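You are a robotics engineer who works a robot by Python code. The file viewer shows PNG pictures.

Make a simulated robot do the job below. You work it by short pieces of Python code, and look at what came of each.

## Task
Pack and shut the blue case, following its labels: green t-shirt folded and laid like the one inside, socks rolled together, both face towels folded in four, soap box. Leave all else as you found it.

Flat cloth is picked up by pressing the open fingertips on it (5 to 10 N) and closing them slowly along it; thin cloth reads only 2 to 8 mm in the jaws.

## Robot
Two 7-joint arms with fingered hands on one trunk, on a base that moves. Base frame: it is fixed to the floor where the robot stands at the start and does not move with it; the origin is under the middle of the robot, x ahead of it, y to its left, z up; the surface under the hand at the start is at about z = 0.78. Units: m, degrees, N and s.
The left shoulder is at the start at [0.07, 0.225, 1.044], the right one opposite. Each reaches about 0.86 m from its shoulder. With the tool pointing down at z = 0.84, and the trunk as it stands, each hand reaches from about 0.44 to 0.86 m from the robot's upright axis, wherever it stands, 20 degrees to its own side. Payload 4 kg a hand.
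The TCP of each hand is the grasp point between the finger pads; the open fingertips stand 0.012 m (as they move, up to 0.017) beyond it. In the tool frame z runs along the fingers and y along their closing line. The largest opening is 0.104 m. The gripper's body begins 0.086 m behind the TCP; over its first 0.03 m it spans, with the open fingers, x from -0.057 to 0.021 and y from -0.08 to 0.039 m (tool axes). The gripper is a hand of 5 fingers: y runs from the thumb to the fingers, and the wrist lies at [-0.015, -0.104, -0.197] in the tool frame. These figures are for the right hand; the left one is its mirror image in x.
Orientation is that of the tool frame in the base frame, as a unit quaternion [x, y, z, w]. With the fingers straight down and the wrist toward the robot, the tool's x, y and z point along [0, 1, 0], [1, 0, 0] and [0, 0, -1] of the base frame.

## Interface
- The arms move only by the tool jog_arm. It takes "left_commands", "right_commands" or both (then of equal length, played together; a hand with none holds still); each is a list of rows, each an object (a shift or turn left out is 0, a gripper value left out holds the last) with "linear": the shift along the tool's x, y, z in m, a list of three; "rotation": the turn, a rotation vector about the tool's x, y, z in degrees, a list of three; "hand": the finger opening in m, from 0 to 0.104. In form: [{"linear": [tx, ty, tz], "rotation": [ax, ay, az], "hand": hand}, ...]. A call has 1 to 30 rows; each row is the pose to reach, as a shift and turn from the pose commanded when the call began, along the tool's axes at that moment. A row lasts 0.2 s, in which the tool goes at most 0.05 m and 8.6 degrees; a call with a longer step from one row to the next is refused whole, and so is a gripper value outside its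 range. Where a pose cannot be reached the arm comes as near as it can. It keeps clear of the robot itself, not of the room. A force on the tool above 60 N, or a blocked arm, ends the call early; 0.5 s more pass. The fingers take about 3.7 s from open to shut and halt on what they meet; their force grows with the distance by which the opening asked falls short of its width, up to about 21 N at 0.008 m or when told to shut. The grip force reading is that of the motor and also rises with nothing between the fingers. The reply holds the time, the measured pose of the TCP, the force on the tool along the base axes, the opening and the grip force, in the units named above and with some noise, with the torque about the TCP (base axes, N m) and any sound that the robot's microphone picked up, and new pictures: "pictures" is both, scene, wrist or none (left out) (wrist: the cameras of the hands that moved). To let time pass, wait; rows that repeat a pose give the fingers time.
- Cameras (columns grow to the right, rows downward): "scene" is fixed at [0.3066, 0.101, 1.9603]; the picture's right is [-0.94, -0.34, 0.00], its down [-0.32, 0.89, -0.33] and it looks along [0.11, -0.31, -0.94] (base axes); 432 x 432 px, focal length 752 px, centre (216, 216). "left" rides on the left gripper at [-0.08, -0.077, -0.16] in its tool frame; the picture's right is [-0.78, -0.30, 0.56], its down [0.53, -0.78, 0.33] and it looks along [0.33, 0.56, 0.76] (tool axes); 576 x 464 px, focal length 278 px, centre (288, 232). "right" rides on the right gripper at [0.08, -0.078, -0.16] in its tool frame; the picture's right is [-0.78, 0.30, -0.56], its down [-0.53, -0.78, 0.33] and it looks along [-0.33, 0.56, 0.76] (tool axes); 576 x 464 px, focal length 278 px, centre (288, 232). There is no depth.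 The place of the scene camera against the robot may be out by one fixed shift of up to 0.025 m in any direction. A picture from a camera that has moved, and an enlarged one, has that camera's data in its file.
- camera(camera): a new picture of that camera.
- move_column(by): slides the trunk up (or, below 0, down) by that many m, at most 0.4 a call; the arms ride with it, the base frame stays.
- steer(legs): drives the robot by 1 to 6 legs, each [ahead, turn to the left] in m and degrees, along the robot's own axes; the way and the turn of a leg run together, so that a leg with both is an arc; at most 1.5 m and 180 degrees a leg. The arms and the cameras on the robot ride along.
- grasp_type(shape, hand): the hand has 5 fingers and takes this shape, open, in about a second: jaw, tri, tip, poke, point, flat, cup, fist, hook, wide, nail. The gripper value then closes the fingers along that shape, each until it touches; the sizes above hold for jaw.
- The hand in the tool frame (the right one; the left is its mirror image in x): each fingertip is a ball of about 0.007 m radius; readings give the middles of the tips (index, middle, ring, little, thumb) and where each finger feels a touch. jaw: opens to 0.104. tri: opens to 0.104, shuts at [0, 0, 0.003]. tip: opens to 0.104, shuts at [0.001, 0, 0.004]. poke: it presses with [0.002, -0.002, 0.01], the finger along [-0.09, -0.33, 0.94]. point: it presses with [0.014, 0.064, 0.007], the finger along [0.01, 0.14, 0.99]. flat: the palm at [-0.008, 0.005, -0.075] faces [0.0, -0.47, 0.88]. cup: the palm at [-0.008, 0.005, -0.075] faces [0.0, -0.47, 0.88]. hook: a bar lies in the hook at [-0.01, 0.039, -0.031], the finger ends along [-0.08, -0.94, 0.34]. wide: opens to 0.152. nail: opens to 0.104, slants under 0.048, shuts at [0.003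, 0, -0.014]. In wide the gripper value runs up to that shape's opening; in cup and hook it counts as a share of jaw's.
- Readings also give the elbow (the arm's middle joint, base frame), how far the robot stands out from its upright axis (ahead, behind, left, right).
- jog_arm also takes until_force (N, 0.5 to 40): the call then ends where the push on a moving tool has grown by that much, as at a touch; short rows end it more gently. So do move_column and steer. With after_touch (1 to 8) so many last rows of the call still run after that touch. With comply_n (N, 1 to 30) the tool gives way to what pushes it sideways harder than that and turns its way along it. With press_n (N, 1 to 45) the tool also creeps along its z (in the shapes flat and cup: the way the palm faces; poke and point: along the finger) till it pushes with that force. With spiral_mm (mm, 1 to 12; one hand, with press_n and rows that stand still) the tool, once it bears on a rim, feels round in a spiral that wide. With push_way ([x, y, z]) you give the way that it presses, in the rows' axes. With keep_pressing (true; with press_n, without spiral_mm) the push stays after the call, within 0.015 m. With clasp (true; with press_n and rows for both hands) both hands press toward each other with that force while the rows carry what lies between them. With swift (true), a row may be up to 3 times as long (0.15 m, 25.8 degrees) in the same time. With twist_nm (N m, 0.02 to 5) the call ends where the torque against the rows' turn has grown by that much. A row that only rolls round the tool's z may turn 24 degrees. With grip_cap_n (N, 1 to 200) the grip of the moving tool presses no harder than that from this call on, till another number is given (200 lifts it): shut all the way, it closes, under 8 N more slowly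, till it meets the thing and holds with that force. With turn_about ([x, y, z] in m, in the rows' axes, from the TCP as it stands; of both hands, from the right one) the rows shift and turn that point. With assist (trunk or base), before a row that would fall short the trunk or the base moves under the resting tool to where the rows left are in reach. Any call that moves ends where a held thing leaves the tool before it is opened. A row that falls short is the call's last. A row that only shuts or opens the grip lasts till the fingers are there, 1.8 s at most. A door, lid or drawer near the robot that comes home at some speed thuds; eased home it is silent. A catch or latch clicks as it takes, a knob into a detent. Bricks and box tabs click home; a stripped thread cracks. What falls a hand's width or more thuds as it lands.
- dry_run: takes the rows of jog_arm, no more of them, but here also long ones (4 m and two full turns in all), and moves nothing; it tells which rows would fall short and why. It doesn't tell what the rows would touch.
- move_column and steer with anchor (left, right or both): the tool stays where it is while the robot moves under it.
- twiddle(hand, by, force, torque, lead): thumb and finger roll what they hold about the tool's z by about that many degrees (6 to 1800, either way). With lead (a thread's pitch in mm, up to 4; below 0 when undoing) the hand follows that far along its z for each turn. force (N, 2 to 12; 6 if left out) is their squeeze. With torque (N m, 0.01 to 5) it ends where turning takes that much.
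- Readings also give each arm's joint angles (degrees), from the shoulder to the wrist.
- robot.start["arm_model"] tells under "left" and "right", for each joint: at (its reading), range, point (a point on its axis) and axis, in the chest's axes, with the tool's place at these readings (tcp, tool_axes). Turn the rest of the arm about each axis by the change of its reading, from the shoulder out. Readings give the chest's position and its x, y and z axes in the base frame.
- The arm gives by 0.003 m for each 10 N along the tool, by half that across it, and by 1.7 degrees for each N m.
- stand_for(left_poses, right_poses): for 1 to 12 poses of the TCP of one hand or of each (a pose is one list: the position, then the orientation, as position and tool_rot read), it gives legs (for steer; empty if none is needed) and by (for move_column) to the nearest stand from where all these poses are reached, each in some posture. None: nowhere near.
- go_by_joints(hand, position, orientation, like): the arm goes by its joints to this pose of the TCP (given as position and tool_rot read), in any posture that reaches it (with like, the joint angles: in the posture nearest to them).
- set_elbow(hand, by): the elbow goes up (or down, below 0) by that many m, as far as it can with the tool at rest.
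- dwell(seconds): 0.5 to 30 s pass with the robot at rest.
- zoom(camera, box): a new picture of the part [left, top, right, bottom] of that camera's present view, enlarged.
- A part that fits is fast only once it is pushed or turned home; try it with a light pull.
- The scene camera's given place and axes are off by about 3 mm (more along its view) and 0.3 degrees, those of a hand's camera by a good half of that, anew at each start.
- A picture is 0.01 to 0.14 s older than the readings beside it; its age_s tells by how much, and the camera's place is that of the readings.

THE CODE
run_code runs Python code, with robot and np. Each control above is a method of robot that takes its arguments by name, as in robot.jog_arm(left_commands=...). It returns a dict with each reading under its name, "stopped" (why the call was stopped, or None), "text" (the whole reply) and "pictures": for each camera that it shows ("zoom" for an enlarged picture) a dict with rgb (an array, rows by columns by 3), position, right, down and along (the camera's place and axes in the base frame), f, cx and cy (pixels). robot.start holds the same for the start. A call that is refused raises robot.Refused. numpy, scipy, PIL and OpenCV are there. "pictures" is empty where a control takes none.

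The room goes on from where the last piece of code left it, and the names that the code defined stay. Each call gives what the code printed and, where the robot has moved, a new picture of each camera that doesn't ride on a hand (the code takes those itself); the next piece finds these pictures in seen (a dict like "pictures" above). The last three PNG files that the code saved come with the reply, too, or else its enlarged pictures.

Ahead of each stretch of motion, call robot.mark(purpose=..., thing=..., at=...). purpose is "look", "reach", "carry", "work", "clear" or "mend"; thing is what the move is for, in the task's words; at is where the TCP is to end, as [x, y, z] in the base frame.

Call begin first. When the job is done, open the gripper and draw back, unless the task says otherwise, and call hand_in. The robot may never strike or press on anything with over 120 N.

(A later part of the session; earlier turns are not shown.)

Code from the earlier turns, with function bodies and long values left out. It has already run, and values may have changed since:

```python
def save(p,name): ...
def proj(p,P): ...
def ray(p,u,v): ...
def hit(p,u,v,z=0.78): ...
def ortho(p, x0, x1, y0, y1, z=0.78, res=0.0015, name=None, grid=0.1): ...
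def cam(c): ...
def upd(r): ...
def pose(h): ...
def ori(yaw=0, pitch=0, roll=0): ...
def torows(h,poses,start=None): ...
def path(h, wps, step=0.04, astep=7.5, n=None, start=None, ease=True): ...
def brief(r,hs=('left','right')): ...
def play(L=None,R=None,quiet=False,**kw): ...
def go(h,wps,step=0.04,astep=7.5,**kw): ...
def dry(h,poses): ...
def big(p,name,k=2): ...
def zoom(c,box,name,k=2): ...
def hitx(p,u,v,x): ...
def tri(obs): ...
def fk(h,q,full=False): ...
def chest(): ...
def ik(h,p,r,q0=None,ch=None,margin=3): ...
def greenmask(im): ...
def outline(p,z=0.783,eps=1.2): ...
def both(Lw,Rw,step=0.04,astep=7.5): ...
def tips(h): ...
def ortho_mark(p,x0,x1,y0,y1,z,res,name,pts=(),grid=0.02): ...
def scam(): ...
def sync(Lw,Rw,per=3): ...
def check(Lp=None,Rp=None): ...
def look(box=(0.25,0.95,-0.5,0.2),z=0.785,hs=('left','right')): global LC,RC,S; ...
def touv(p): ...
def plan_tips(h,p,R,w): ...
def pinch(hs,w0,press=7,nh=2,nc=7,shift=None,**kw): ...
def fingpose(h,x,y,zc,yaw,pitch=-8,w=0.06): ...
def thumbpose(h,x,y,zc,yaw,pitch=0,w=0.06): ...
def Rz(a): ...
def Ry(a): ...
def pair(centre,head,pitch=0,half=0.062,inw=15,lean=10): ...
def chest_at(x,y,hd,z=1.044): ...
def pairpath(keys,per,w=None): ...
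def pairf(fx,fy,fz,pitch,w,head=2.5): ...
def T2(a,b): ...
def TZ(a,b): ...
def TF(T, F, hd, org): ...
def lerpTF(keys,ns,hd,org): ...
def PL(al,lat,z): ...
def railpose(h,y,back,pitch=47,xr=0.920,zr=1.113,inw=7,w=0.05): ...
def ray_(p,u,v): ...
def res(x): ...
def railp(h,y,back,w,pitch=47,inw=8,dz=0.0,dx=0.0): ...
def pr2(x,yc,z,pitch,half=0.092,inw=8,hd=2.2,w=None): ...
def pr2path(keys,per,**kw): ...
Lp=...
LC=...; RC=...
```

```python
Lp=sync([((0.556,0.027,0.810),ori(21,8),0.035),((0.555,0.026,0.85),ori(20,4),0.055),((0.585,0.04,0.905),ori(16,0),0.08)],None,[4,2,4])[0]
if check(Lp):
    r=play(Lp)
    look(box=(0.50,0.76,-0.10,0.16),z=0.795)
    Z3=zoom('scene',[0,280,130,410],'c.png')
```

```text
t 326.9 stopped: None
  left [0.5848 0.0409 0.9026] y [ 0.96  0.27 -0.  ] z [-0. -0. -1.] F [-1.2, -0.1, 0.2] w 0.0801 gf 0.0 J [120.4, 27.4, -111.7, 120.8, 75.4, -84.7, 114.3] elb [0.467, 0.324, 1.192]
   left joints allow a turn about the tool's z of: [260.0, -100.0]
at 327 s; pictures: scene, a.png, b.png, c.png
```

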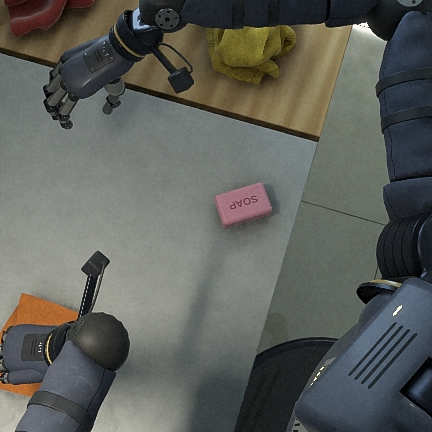

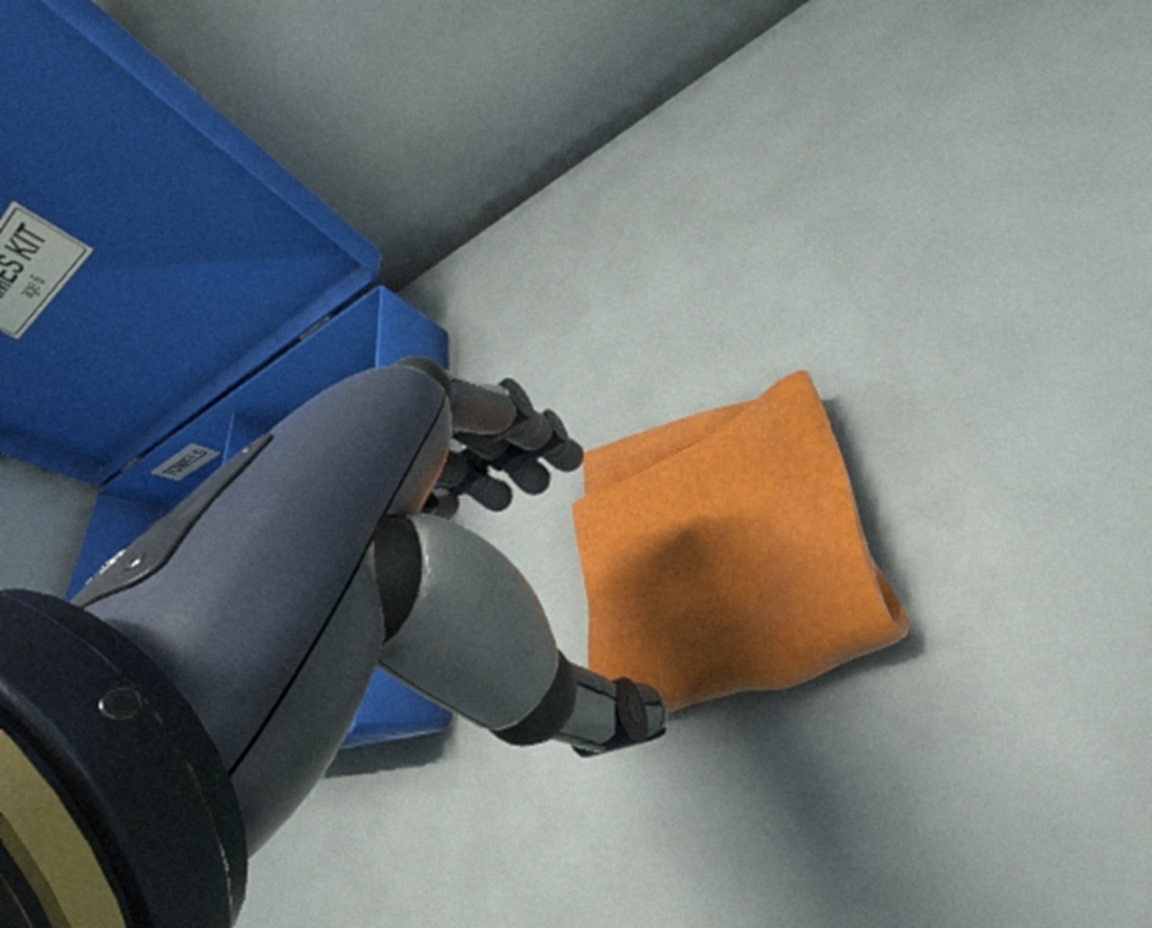

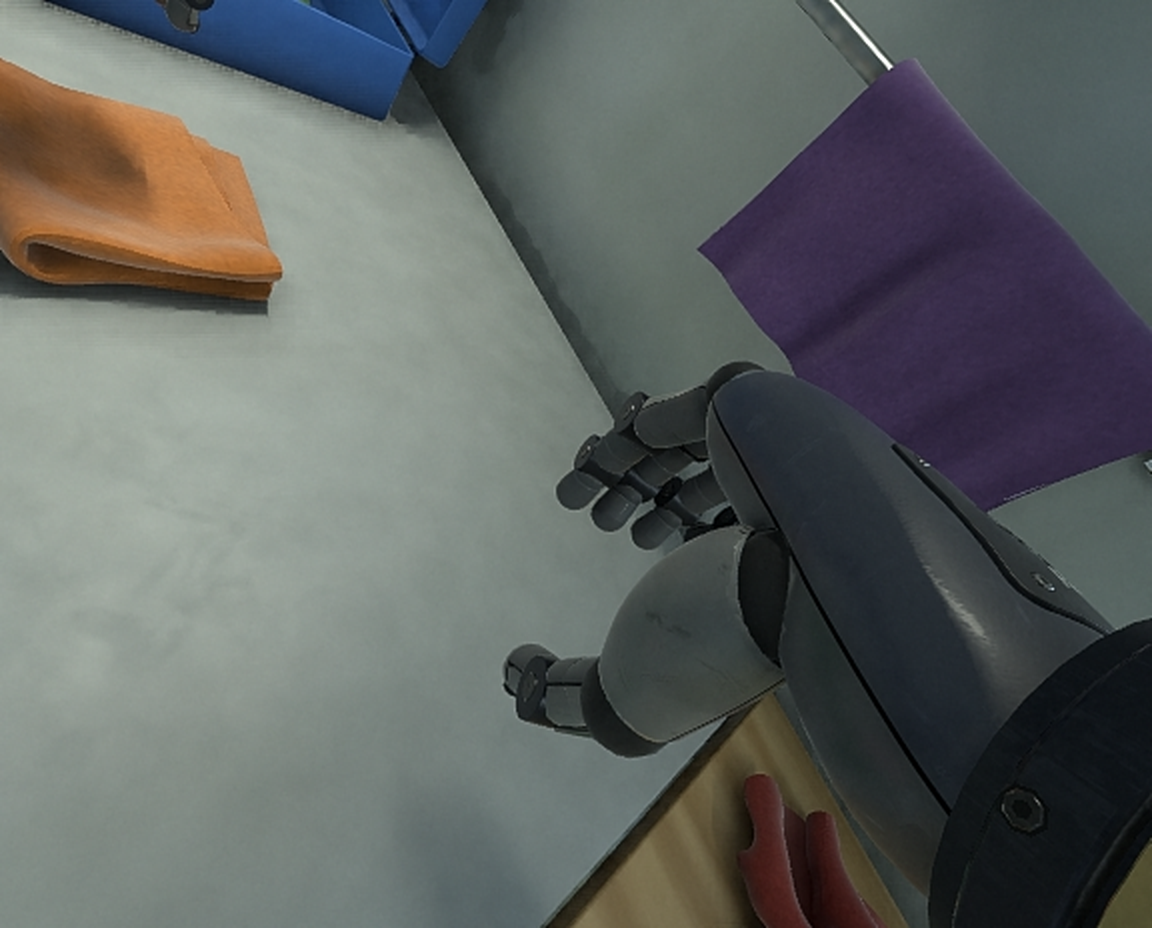

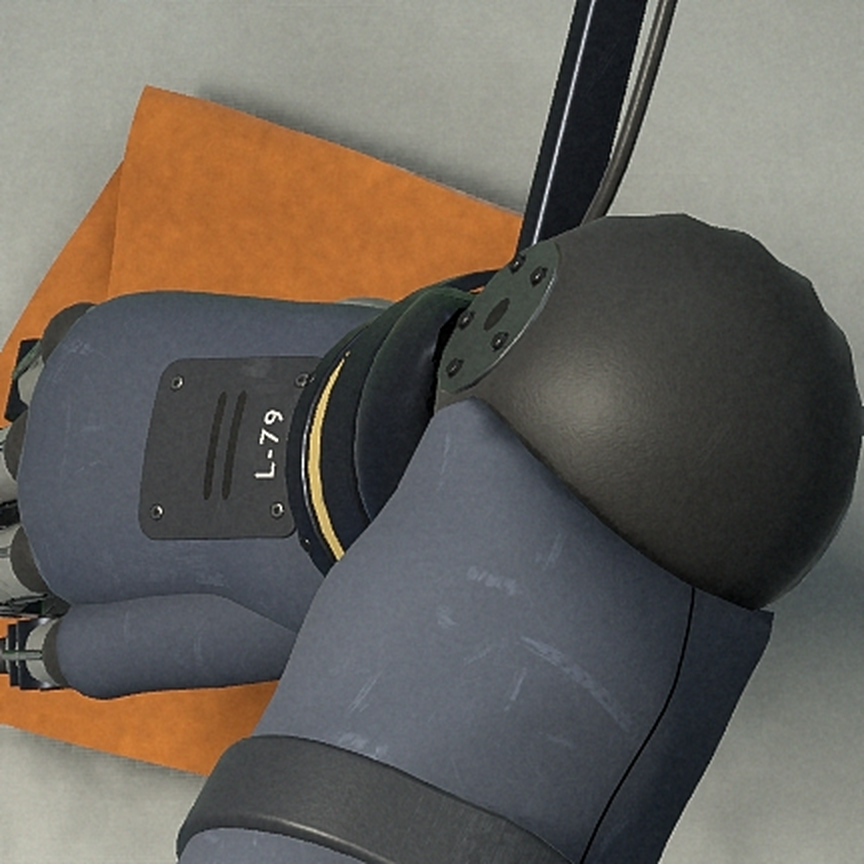

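```python
Z=zoom('right',[60,40,156,117],'a.png'); Z2=zoom('left',[270,175,420,296],'b.png')
ortho(LC,0.50,0.74,-0.08,0.15,z=0.793,res=0.0003,name='c.png',grid=0.02)
for nm,a,b in [('top free',(574,503),(179,117)),('low free',(584,452),(238,156)),('top tube',(806,372),(282,268))]:
    q,e=tri([(LC,a[0]/2,a[1]/2),(RC,b[0]/2,b[1]/2)]); print(nm,np.round(q,4),e)
print('2nd',hit(RC,206/2,138/2,0.796),hit(RC,206/2,138/2,0.79))
```

```text
top free [0.6526 0.1029 0.8086] [0.0018, 0.0018]
low free [0.6923 0.1026 0.7921] [0.0018, 0.0018]
top tube [ 0.6772 -0.0364  0.8173] [0.0005, 0.0005]
2nd [0.66974824 0.10588029 0.796     ] [0.67275753 0.11479073 0.79      ]
at 327 s; pictures: a.png, b.png, c.png
```

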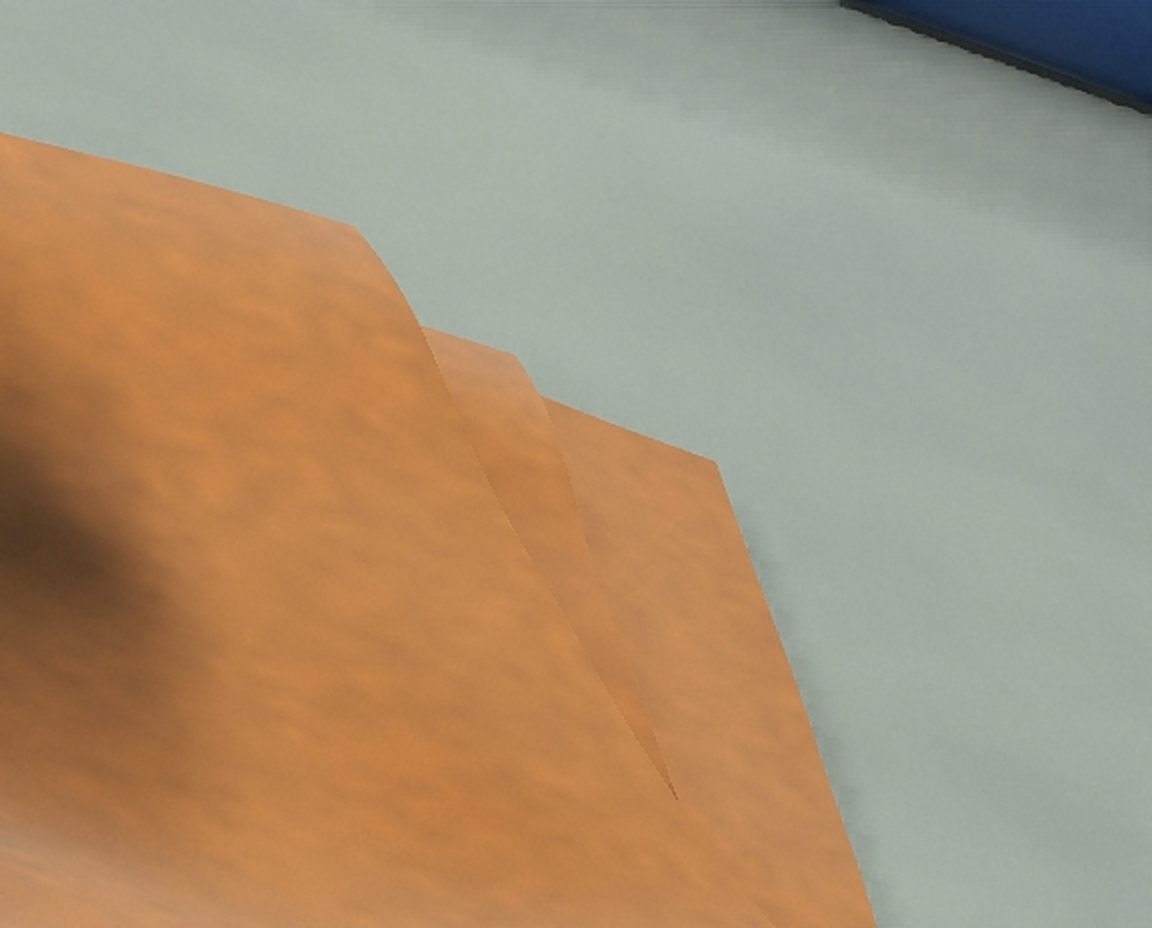

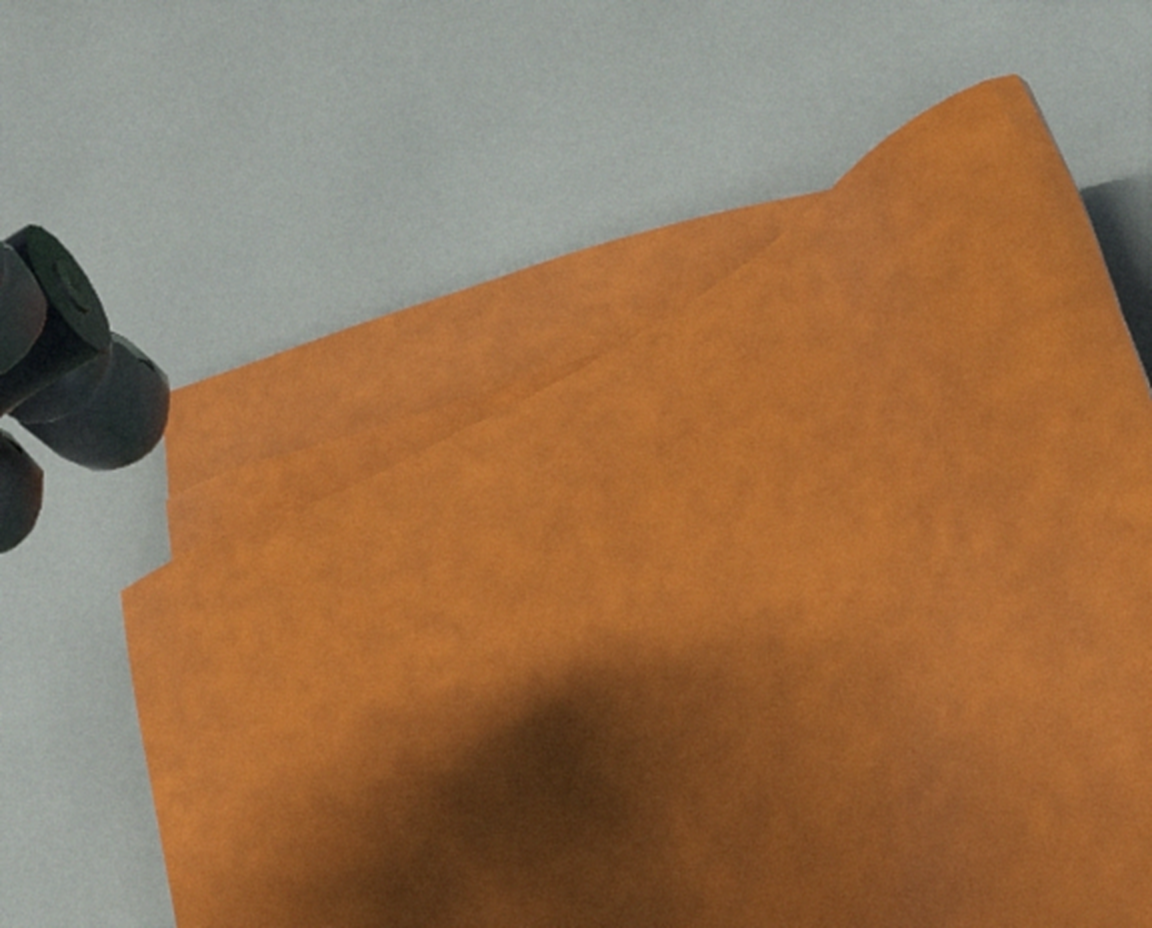

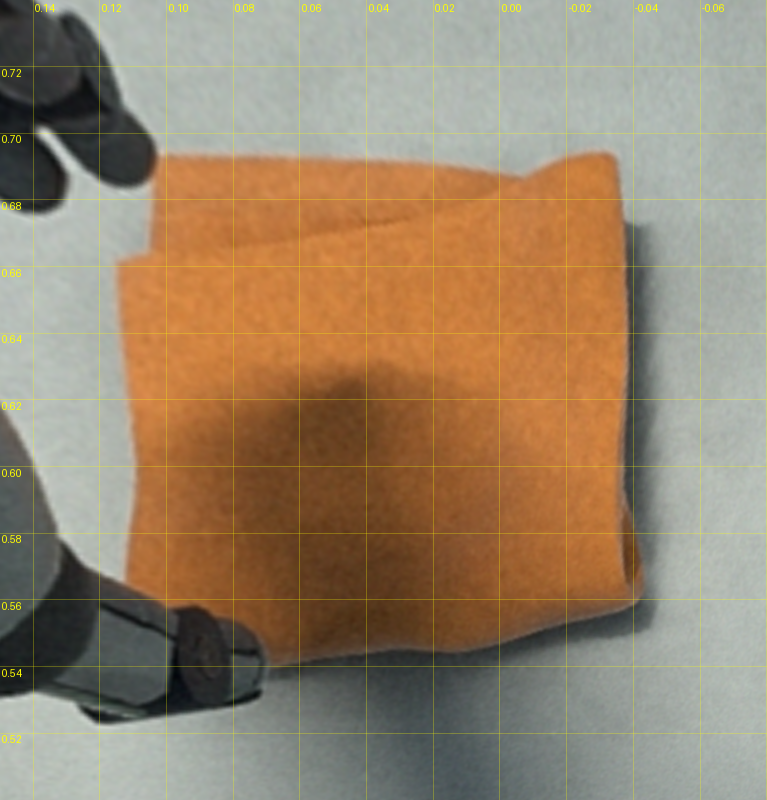

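```python
org=(0.618,0.068); hd=3
k0=(0,0.803,0.066,0.8005)
a=TF(k0[:2],k0[2:],hd,org)
robot.mark(purpose='mend',thing='orange face towel',at=[0.652,0.07,0.815])
Lp=sync([((a[0][0]-0.004,a[0][1]-0.002,0.845),ori(5,-2),a[2]),a],None,[5,3])[0]
Lp+=lerpTF([k0,(0,0.8025,0.032,0.8003),(0.001,0.8035,0.015,0.804)],[6,4],hd,org); Lp+=[Lp[-1]]
if check(Lp):
    r=play(Lp,grip_cap_n=10)
    LC=cam('left'); RC=cam('right'); Z2=zoom('left',[240,170,440,331],'a.png'); Z=zoom('right',[30,30,160,135],'b.png'); print(np.round(tips('left'),4))
```

```text
t 331.2 stopped: None
  left [0.6255 0.0681 0.8078] y [1.   0.06 0.04] z [ 0.04  0.   -1.  ] F [-2.1, -1.6, -2.1] w 0.0162 gf 10.0 J [109.2, 34.0, -120.6, 120.0, 52.9, -71.2, 106.4] elb [0.478, 0.358, 1.129]
   left joints allow a turn about the tool's z of: [50.0, -110.0]
[[0.6387 0.0625 0.8049]
 [0.6376 0.0798 0.8056]
 [0.6336 0.0957 0.8081]
 [0.6341 0.1117 0.8203]
 [0.6187 0.0666 0.8074]]
at 331 s; pictures: scene, a.png, b.png
```

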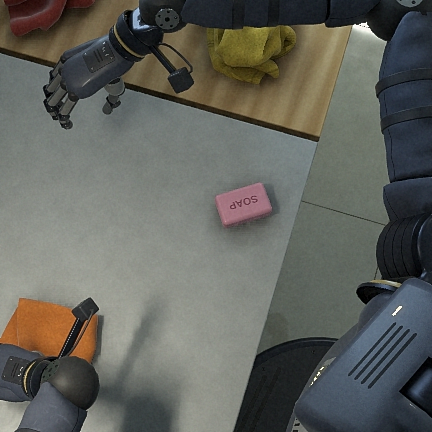

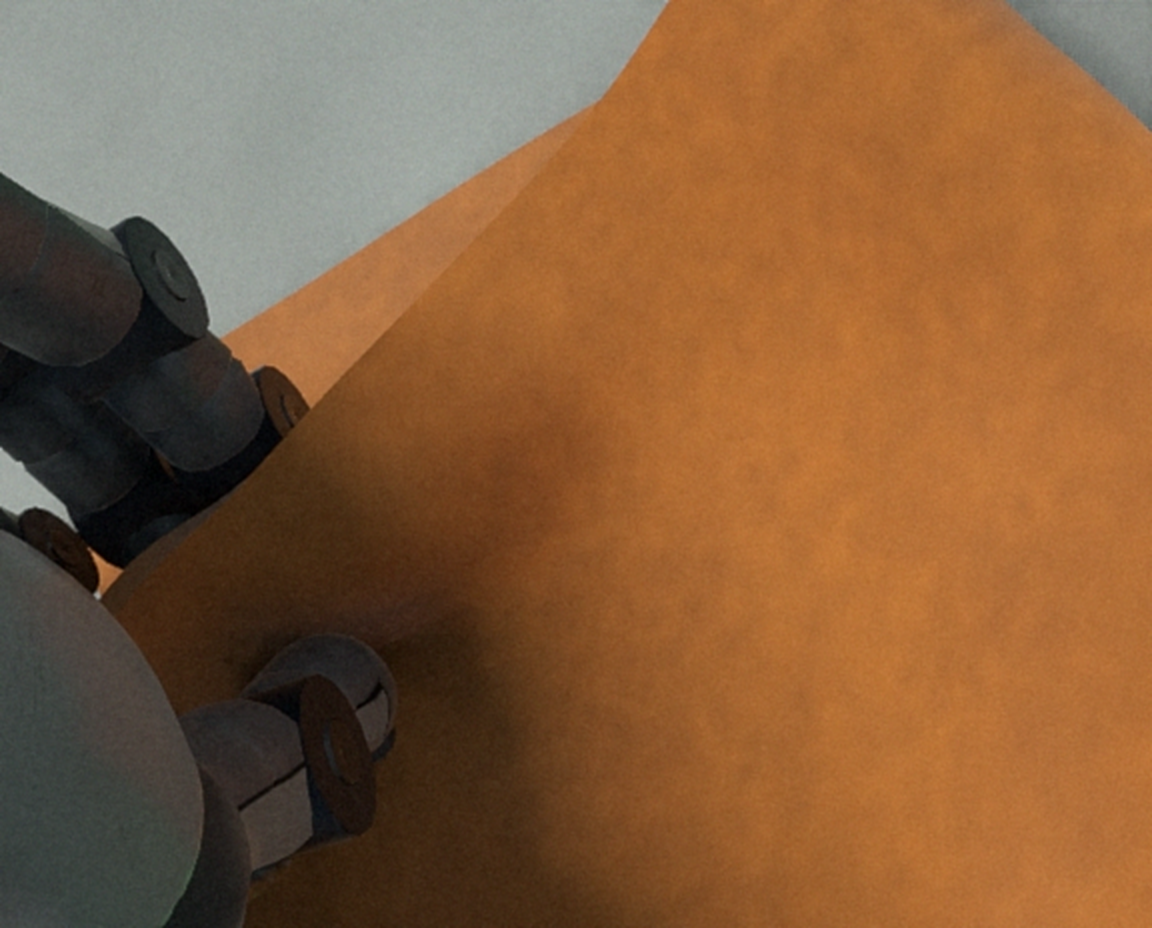

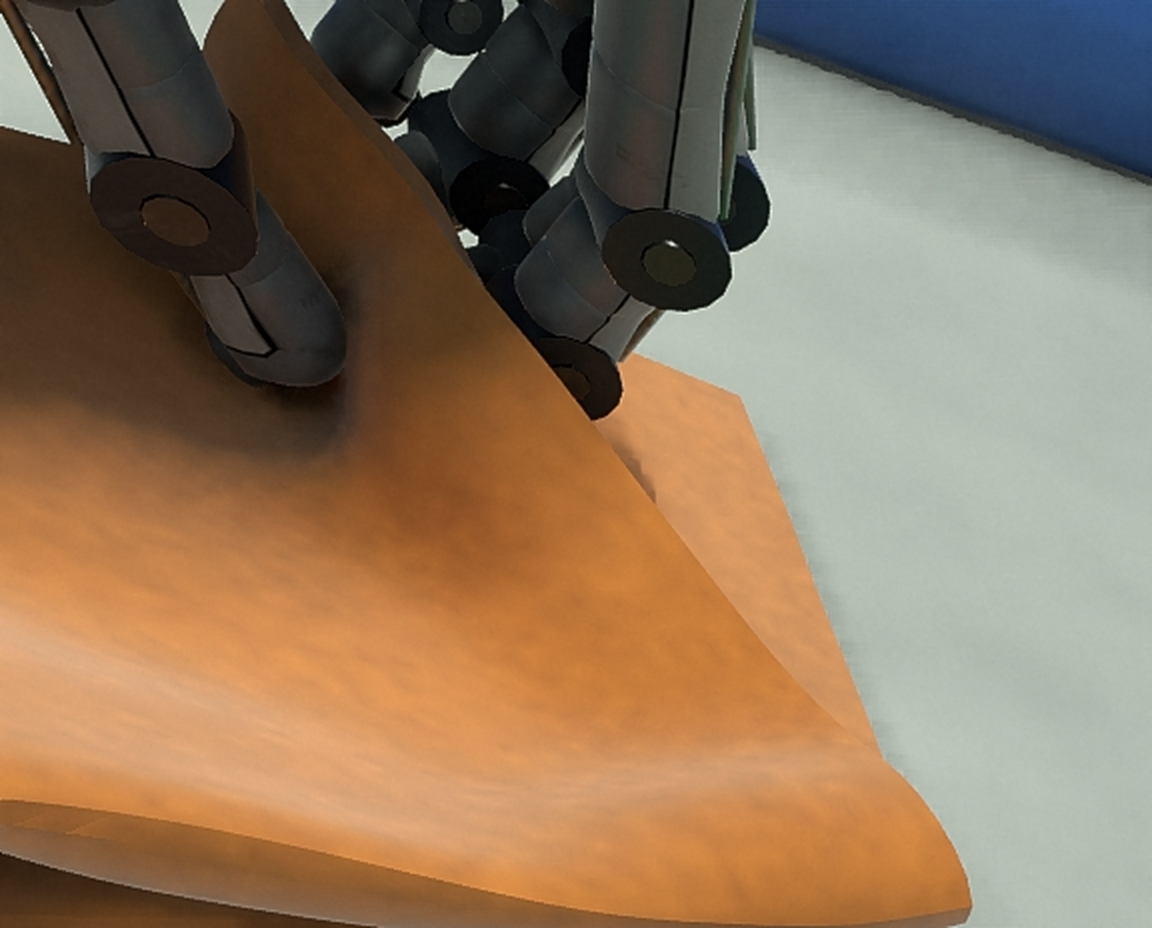

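```python
print('low corner',np.round(hit(Z,740/2,395/2,0.792),4))
Lp=sync([((0.630,0.068,0.830),ori(3,-6)),((0.646,0.069,0.832),ori(3,-14))],None,[3,3])[0]
r=play(Lp)
LC=cam('left'); RC=cam('right'); big(LC,'a.png'); Z=zoom('right',[10,10,180,147],'b.png'); Z3=zoom('scene',[0,280,130,410],'c.png')
```

```text
low corner [0.6839 0.1054 0.792 ]
t 332.9 stopped: None
  left [0.6464 0.0692 0.8317] y [ 0.97  0.05 -0.24] z [-0.24 -0.01 -0.97] F [-3.1, -1.9, -0.4] w 0.0099 gf 10.3 J [110.5, 33.5, -116.1, 104.4, 79.5, -67.7, 82.2] elb [0.477, 0.355, 1.138]
   left joints allow a turn about the tool's z of: [160.0, -130.0]
at 333 s; pictures: scene, a.png, b.png, c.png
```

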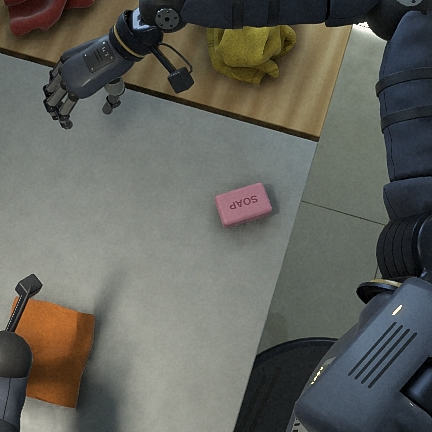

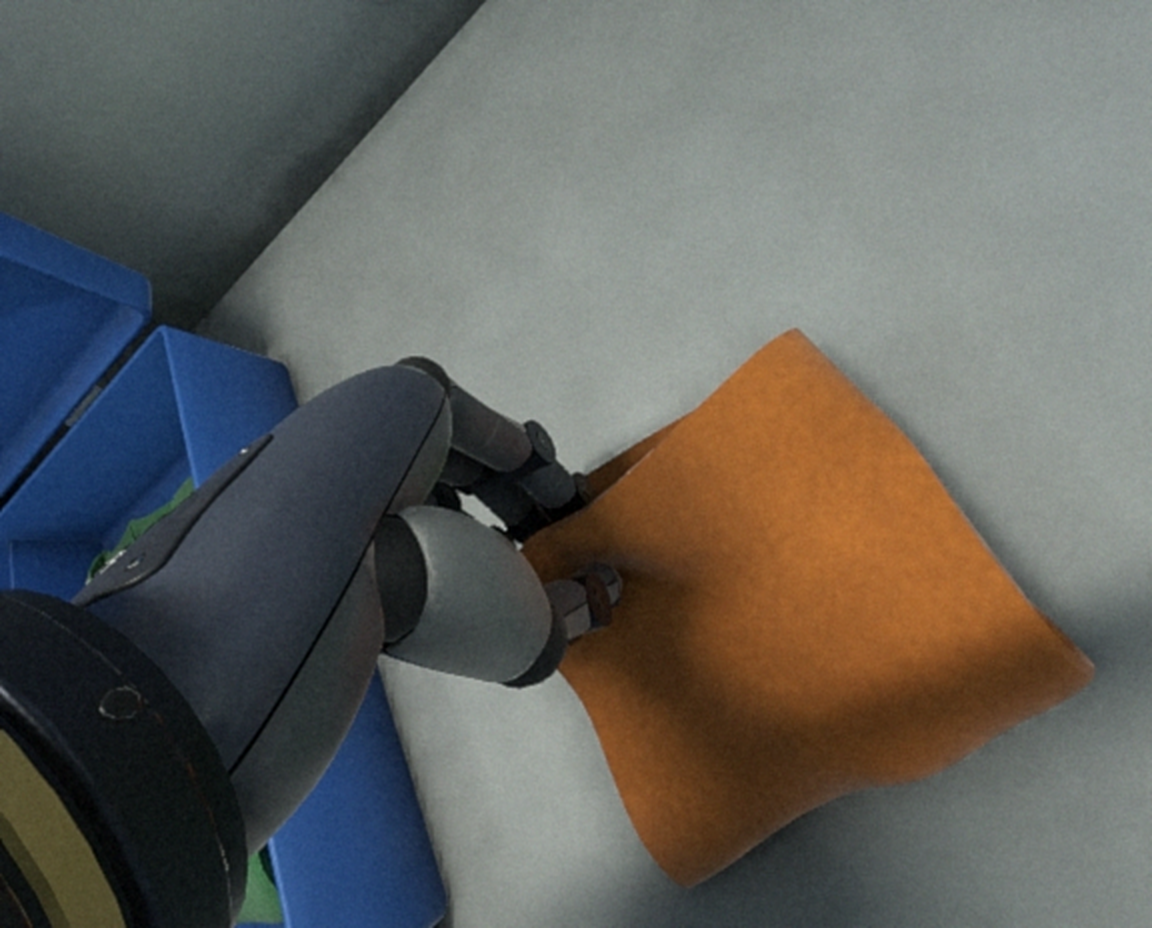

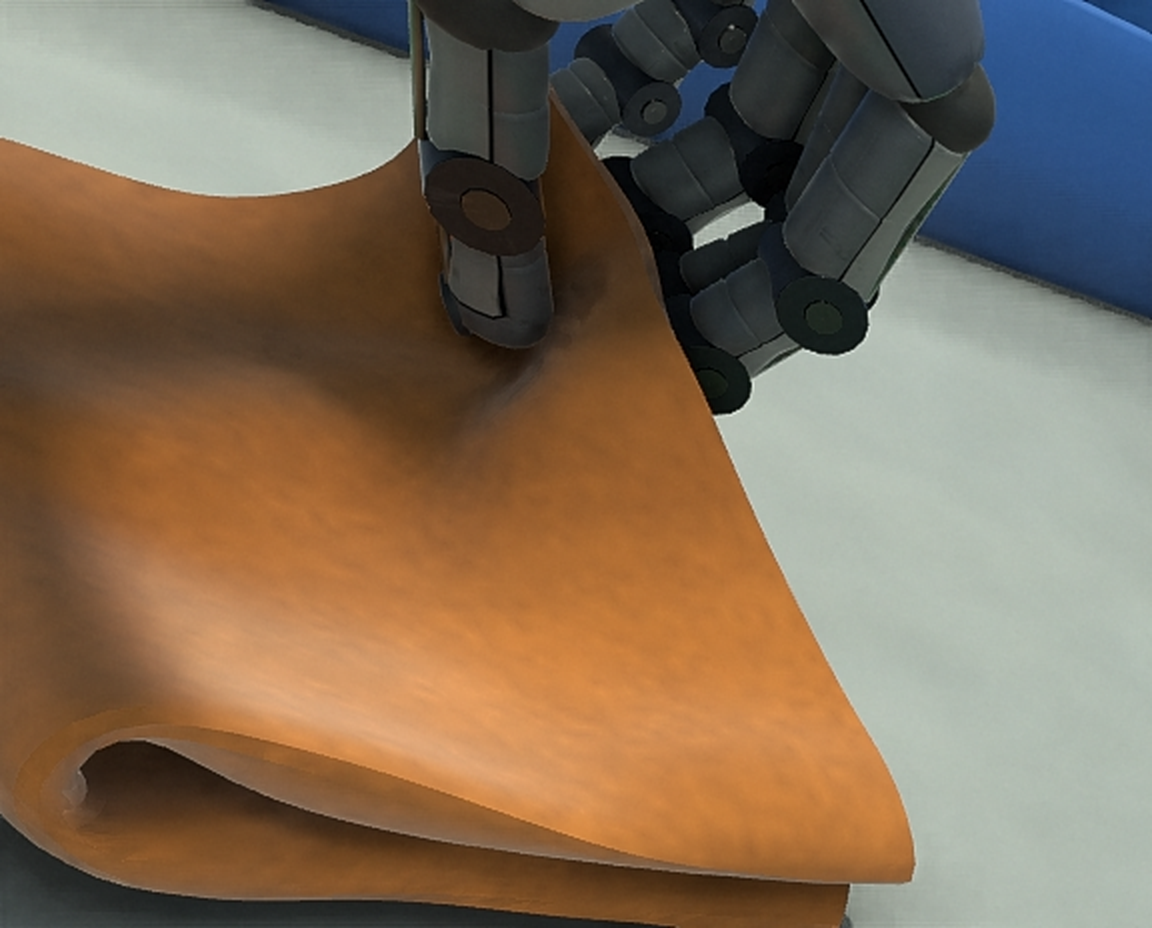

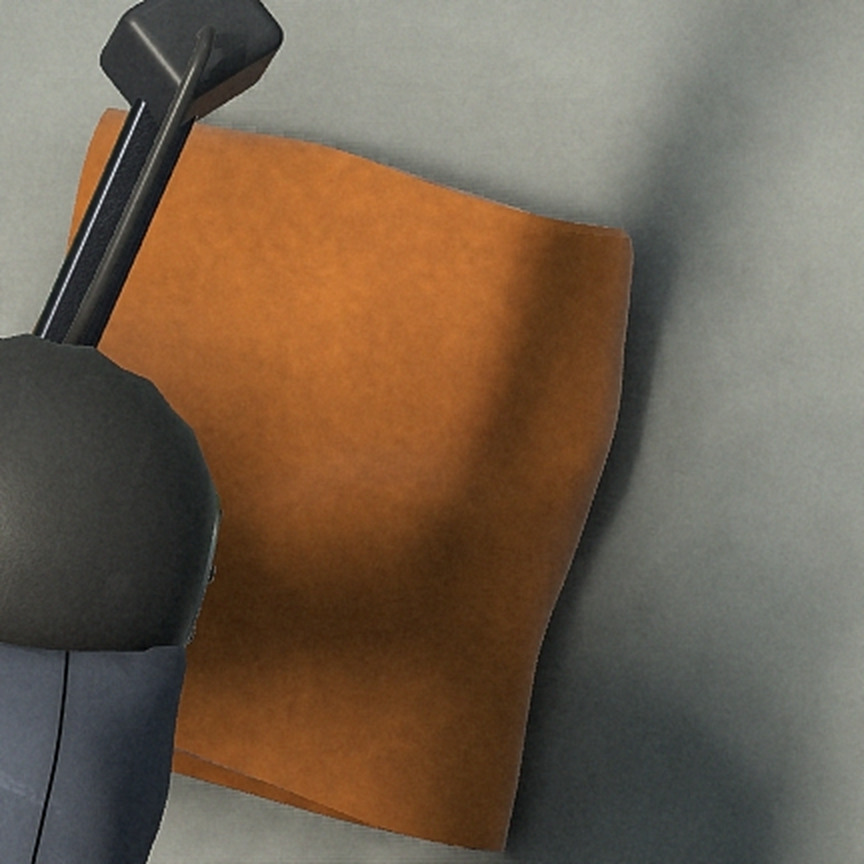

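```python
print(np.round(hit(LC,592/2,472/2,0.792),4),np.round(hit(LC,680/2,418/2,0.792),4),np.round(tips('left'),4))
print('top tube',tri([(LC,795/2,329/2),(Z,912/2,870/2)]))
```

```text
[0.6888 0.0682 0.792 ] [0.6891 0.0239 0.792 ] [[0.6572 0.0637 0.8266]
 [0.6552 0.0802 0.8262]
 [0.6516 0.0975 0.8301]
 [0.6549 0.1122 0.8416]
 [0.6388 0.0679 0.8326]]
top tube (array([ 0.68959031, -0.0281857 ,  0.80287571]), [0.0019, 0.0019])
at 333 s; pictures: none, as the robot has not moved
```

```python
org=(0.640,0.068); hd=3
keys=[(-0.001,0.8326,0.013,0.829),(0.001,0.812,0.015,0.8085),(0.001,0.808,0.045,0.806),(0.001,0.808,0.068,0.808),(-0.004,0.835,0.068,0.836)]
Lp=lerpTF(keys,[3,6,4,2],hd,org)
Lp+=[(np.array([0.645,0.06,0.868]),ori(3,0),0.07),(np.array([0.615,0.05,0.885]),ori(3,0),0.08)]
if check(Lp):
    r=play(Lp)
    LC=cam('left'); RC=cam('right'); ortho(LC,0.52,0.74,-0.08,0.15,z=0.796,res=0.0003,name='a.png',grid=0.02); Z=zoom('right',[30,30,170,163],'b.png')
```

```text
t 336.8 stopped: None
  left [0.6147 0.0507 0.8854] y [1.   0.05 0.  ] z [ 0.  0. -1.] F [0.4, -0.6, 0.3] w 0.0772 gf 0.1 J [118.2, 33.0, -114.9, 119.6, 68.0, -74.2, 99.7] elb [0.463, 0.354, 1.175]
   left joints allow a turn about the tool's z of: [240.0, -120.0]
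at 337 s; pictures: scene, a.png, b.png
```

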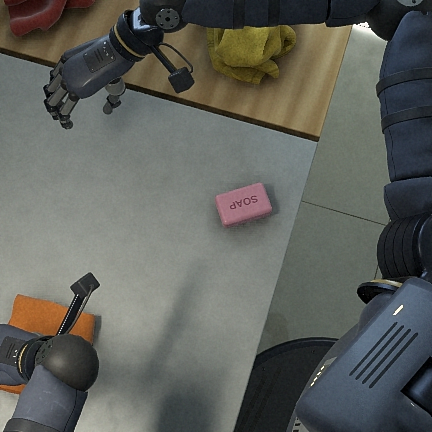

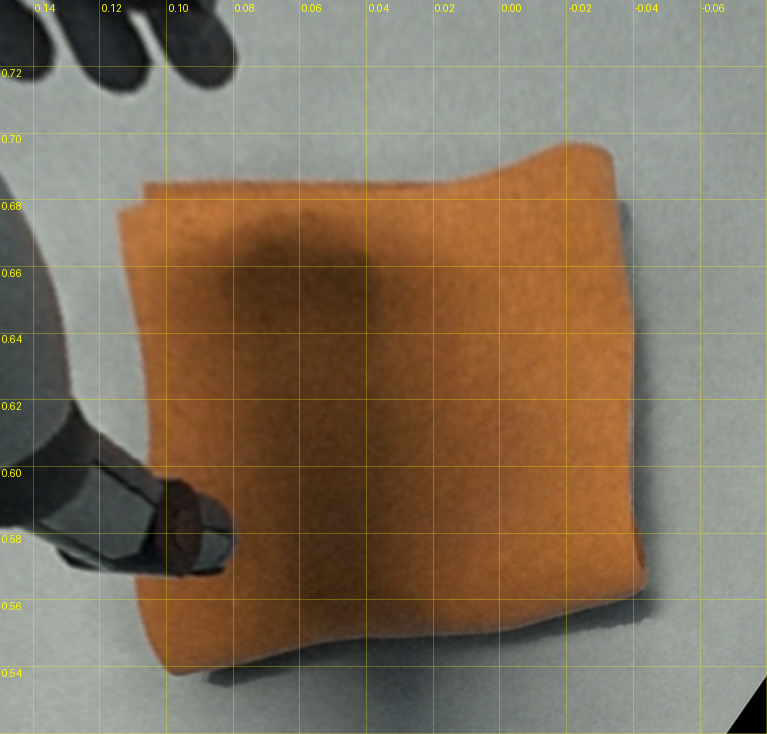

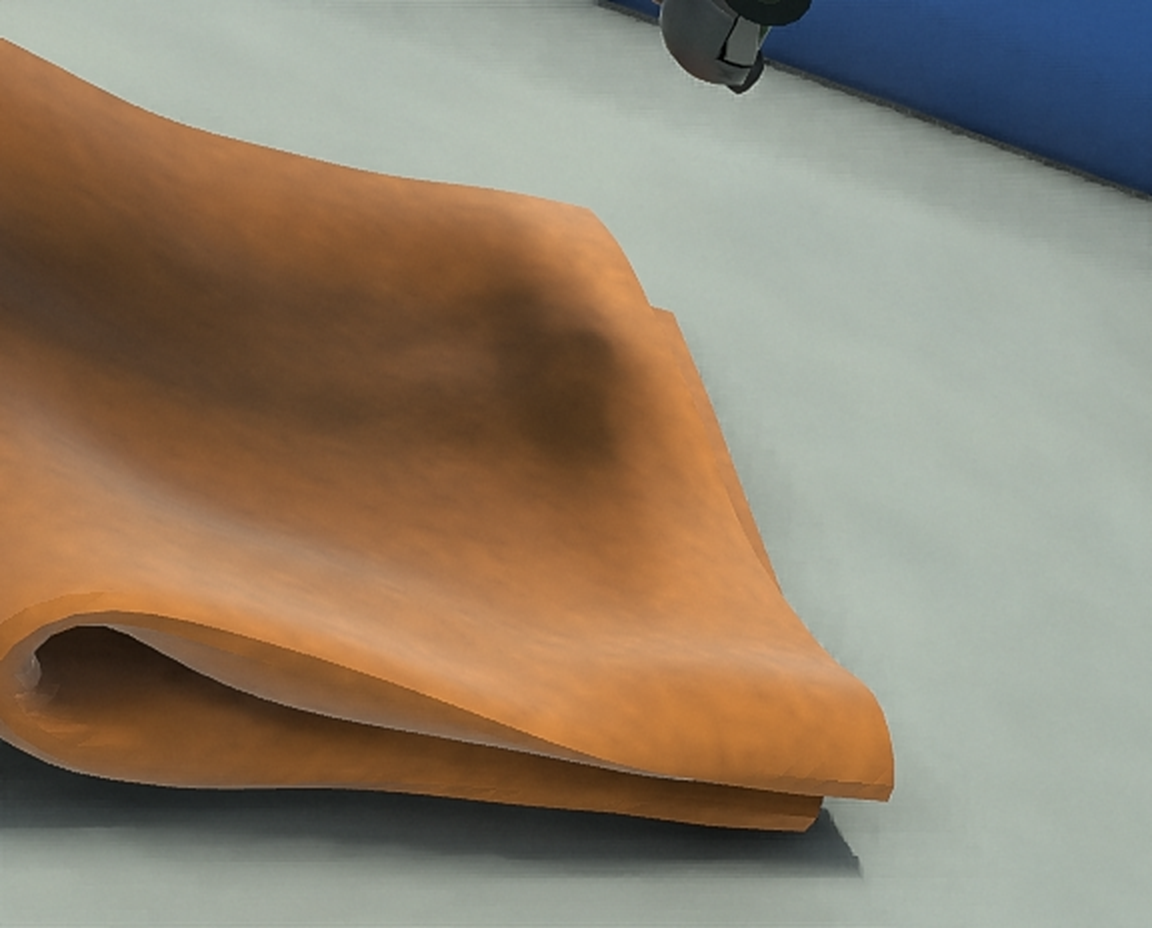

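```python
robot.mark(purpose='reach',thing='orange face towel',at=[0.612,0.028,0.80])
Lp=sync([((0.612,0.031,0.84),ori(3,0),0.077),((0.612,0.028,0.805),ori(3,0),0.077)],None,[2,3])[0]
r=play(Lp)
r=pinch(['left'],0.077,press=6.5,nh=2,nc=11,grip_cap_n=14)
LC=cam('left'); RC=cam('right'); big(LC,'a.png'); Z=zoom('right',[0,20,170,157],'b.png')
```

```text
t 338.2 stopped: None
  left [0.6121 0.0275 0.8053] y [1.   0.05 0.  ] z [ 0.  0. -1.] F [-3.2, -0.4, 1.6] w 0.0742 gf 0.0 J [109.3, 26.4, -119.7, 117.5, 57.4, -71.9, 109.4] elb [0.492, 0.317, 1.136]
   left joints allow a turn about the tool's z of: [60.0, -90.0]
t 343.3 stopped: None
  left [0.6132 0.0268 0.8013] y [1.   0.05 0.01] z [ 0.01 -0.   -1.  ] F [0.6, -1.1, 7.3] w 0.0234 gf 13.7 J [108.6, 26.4, -119.9, 117.3, 56.4, -71.7, 109.8] elb [0.493, 0.317, 1.133]
   left joints allow a turn about the tool's z of: [60.0, -90.0]
at 343 s; pictures: scene, a.png, b.png
```

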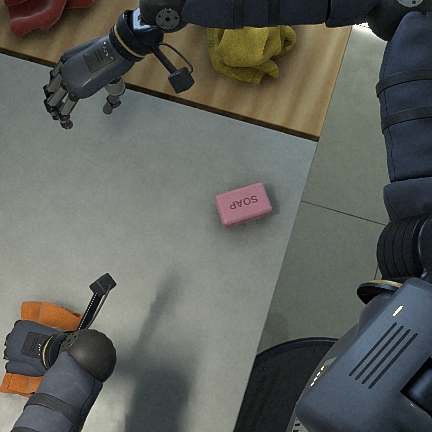

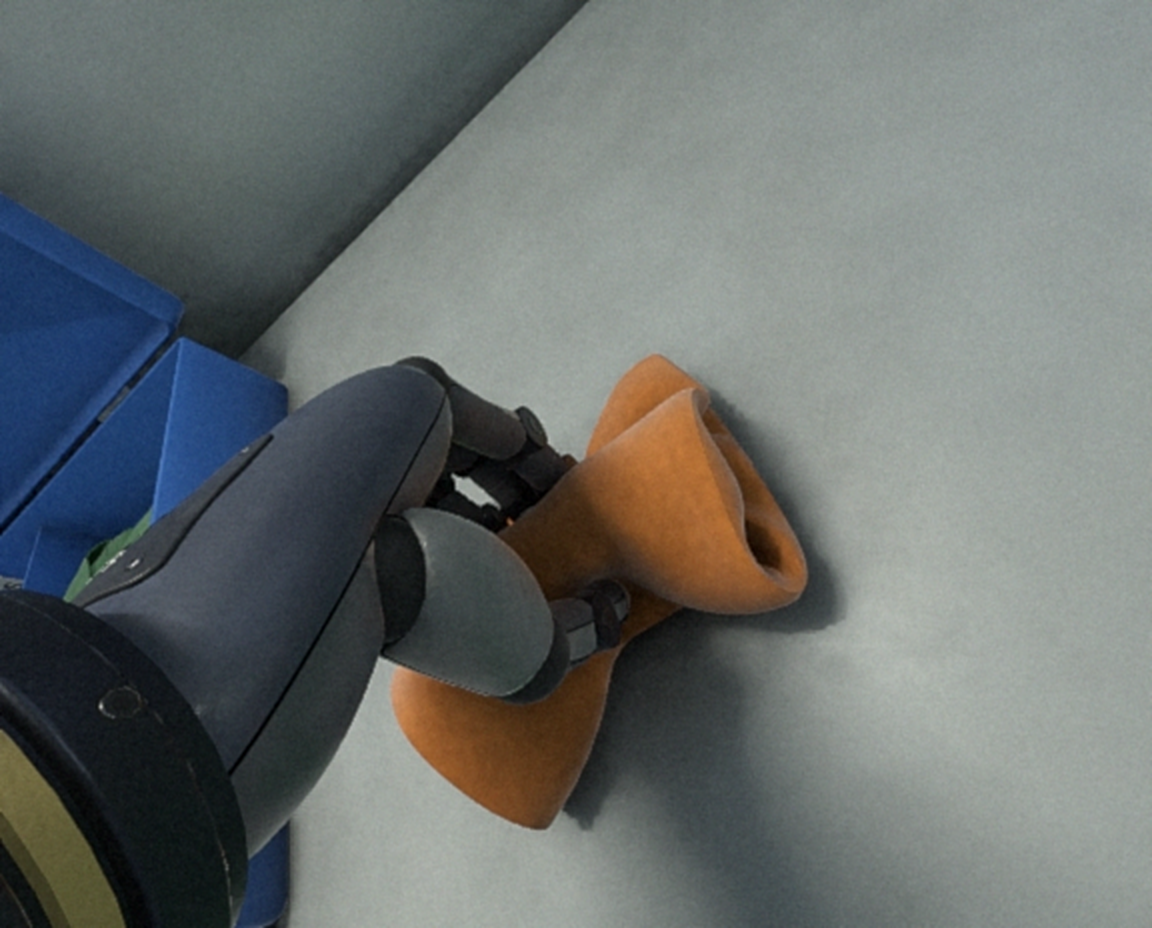

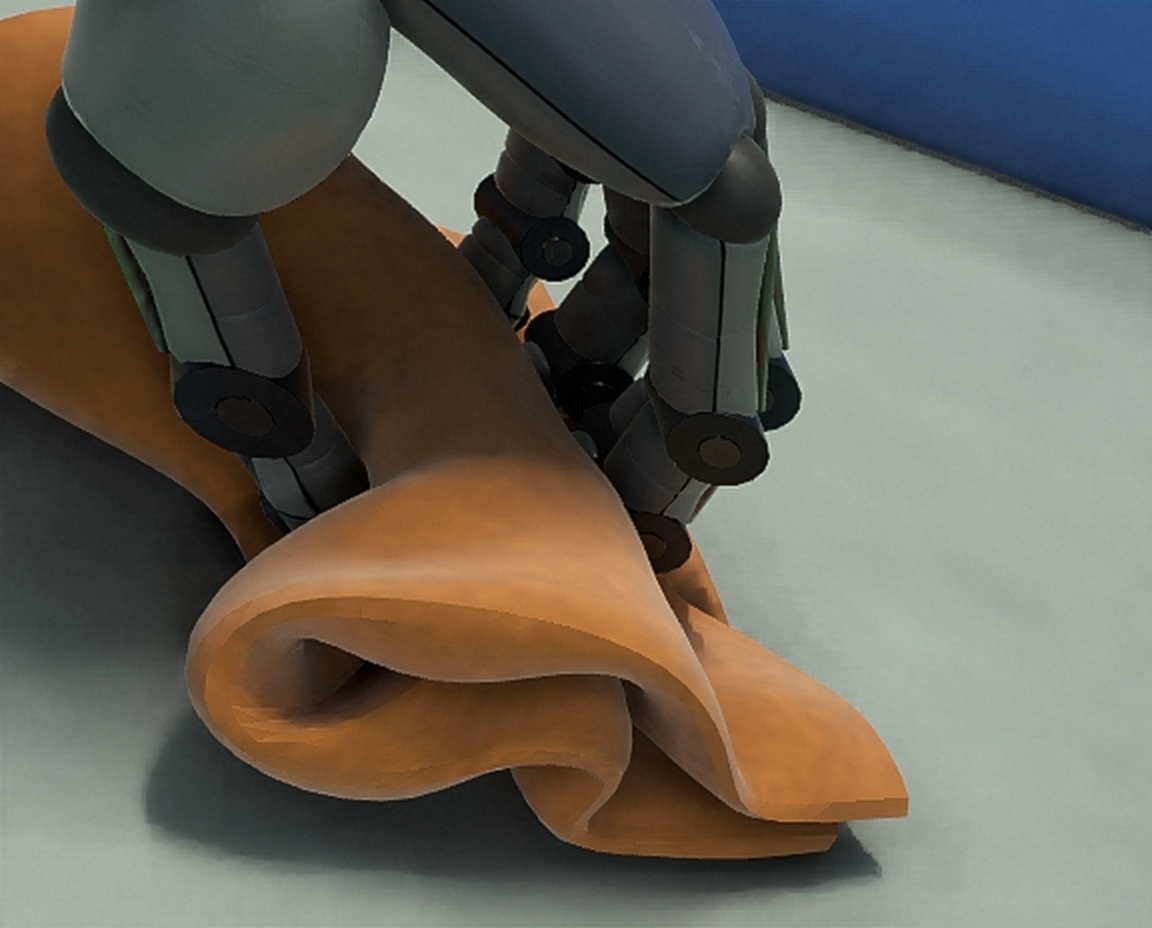

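```python
robot.mark(purpose='carry',thing='orange face towel',at=[0.756,0.566,0.808])
Lp=path('left',[((0.617,0.035,0.87),ori(3,0)),((0.655,0.20,0.95),ori(3,2)),((0.74,0.50,0.945),ori(3,5)),((0.765,0.566,0.895),ori(3,4))],step=0.045)
if check(Lp):
    r=play(Lp)
    LC=cam('left'); big(LC,'a.png')
```

```text
t 347.3 stopped: None
  left [0.7652 0.5667 0.8899] y [1.   0.05 0.06] z [ 0.06  0.   -1.  ] F [-0.9, -1.3, -1.4] w 0.0199 gf 13.5 J [112.2, 70.1, -117.9, 56.7, 105.7, -48.1, -8.7] elb [0.345, 0.507, 1.086]
   left joints allow a turn about the tool's z of: [30.0, -110.0]
at 348 s; pictures: scene, a.png
```

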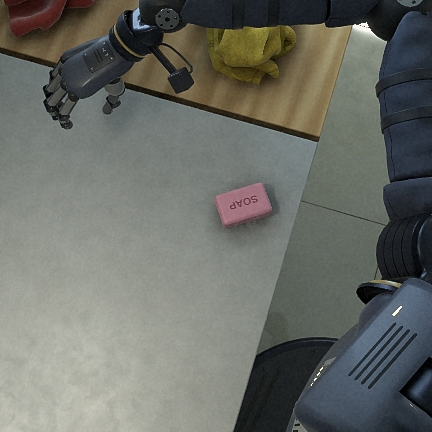

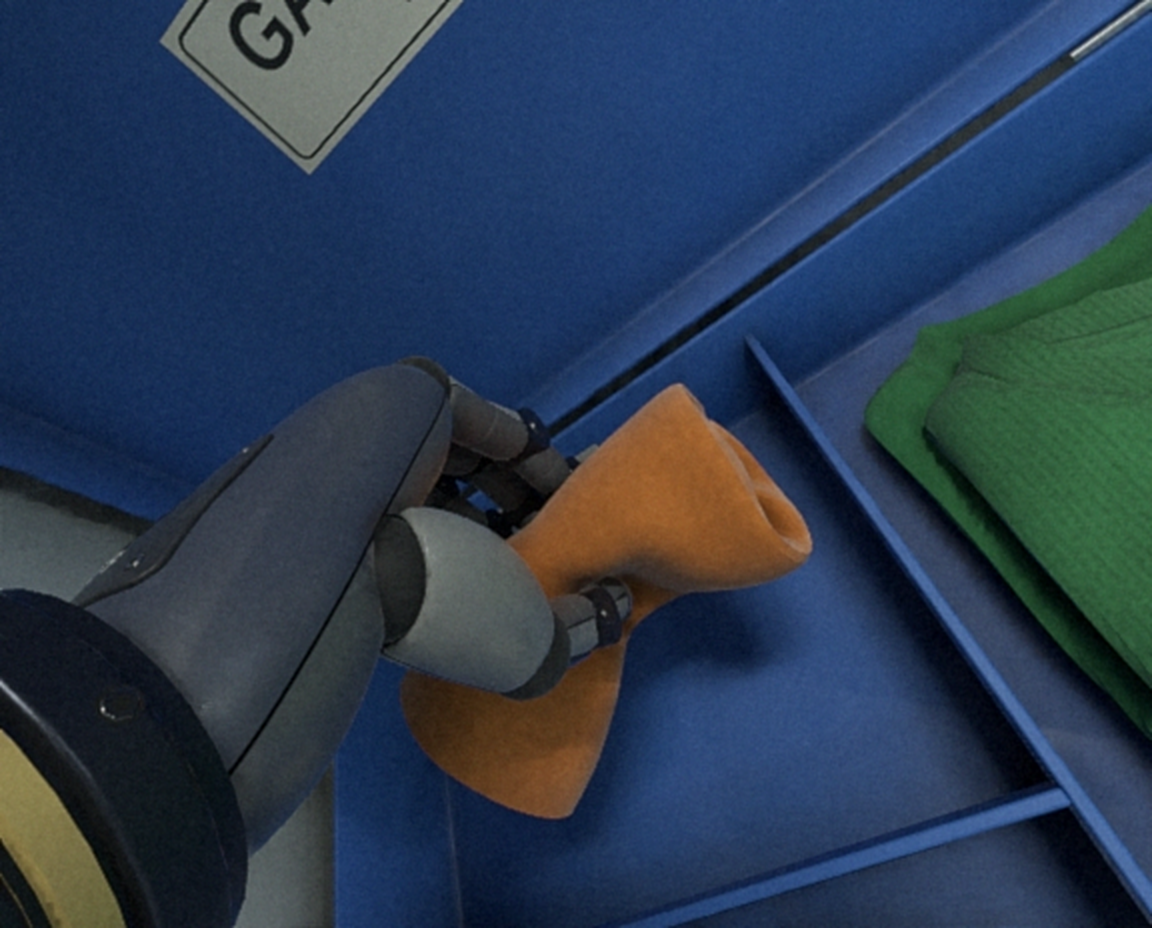

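```python
print(np.round(hit(LC,1068/2,797/2,0.834),3),np.round(hit(LC,750/2,340/2,0.834),3),np.round(hit(LC,600/2,412/2,0.855),3))
Lp=sync([((0.788,0.566,0.848),ori(3,6)),((0.776,0.566,0.824),ori(3,4)),((0.756,0.566,0.809),ori(3,1))],None,[3,2,3])[0]
if check(Lp):
    r=play(Lp)
    LC=cam('left'); big(LC,'a.png')
```

```text
[0.67  0.477 0.834] [0.858 0.484 0.834] [0.853 0.557 0.855]
t 349.7 stopped: None
  left [0.7564 0.5655 0.8108] y [1.   0.05 0.02] z [ 0.02  0.   -1.  ] F [1.2, -1.2, 1.8] w 0.0193 gf 13.7 J [103.5, 69.9, -120.4, 57.2, 109.6, -39.9, -9.4] elb [0.351, 0.506, 1.067]
   left joints allow a turn about the tool's z of: [30.0, -110.0]
at 350 s; pictures: scene, a.png
```

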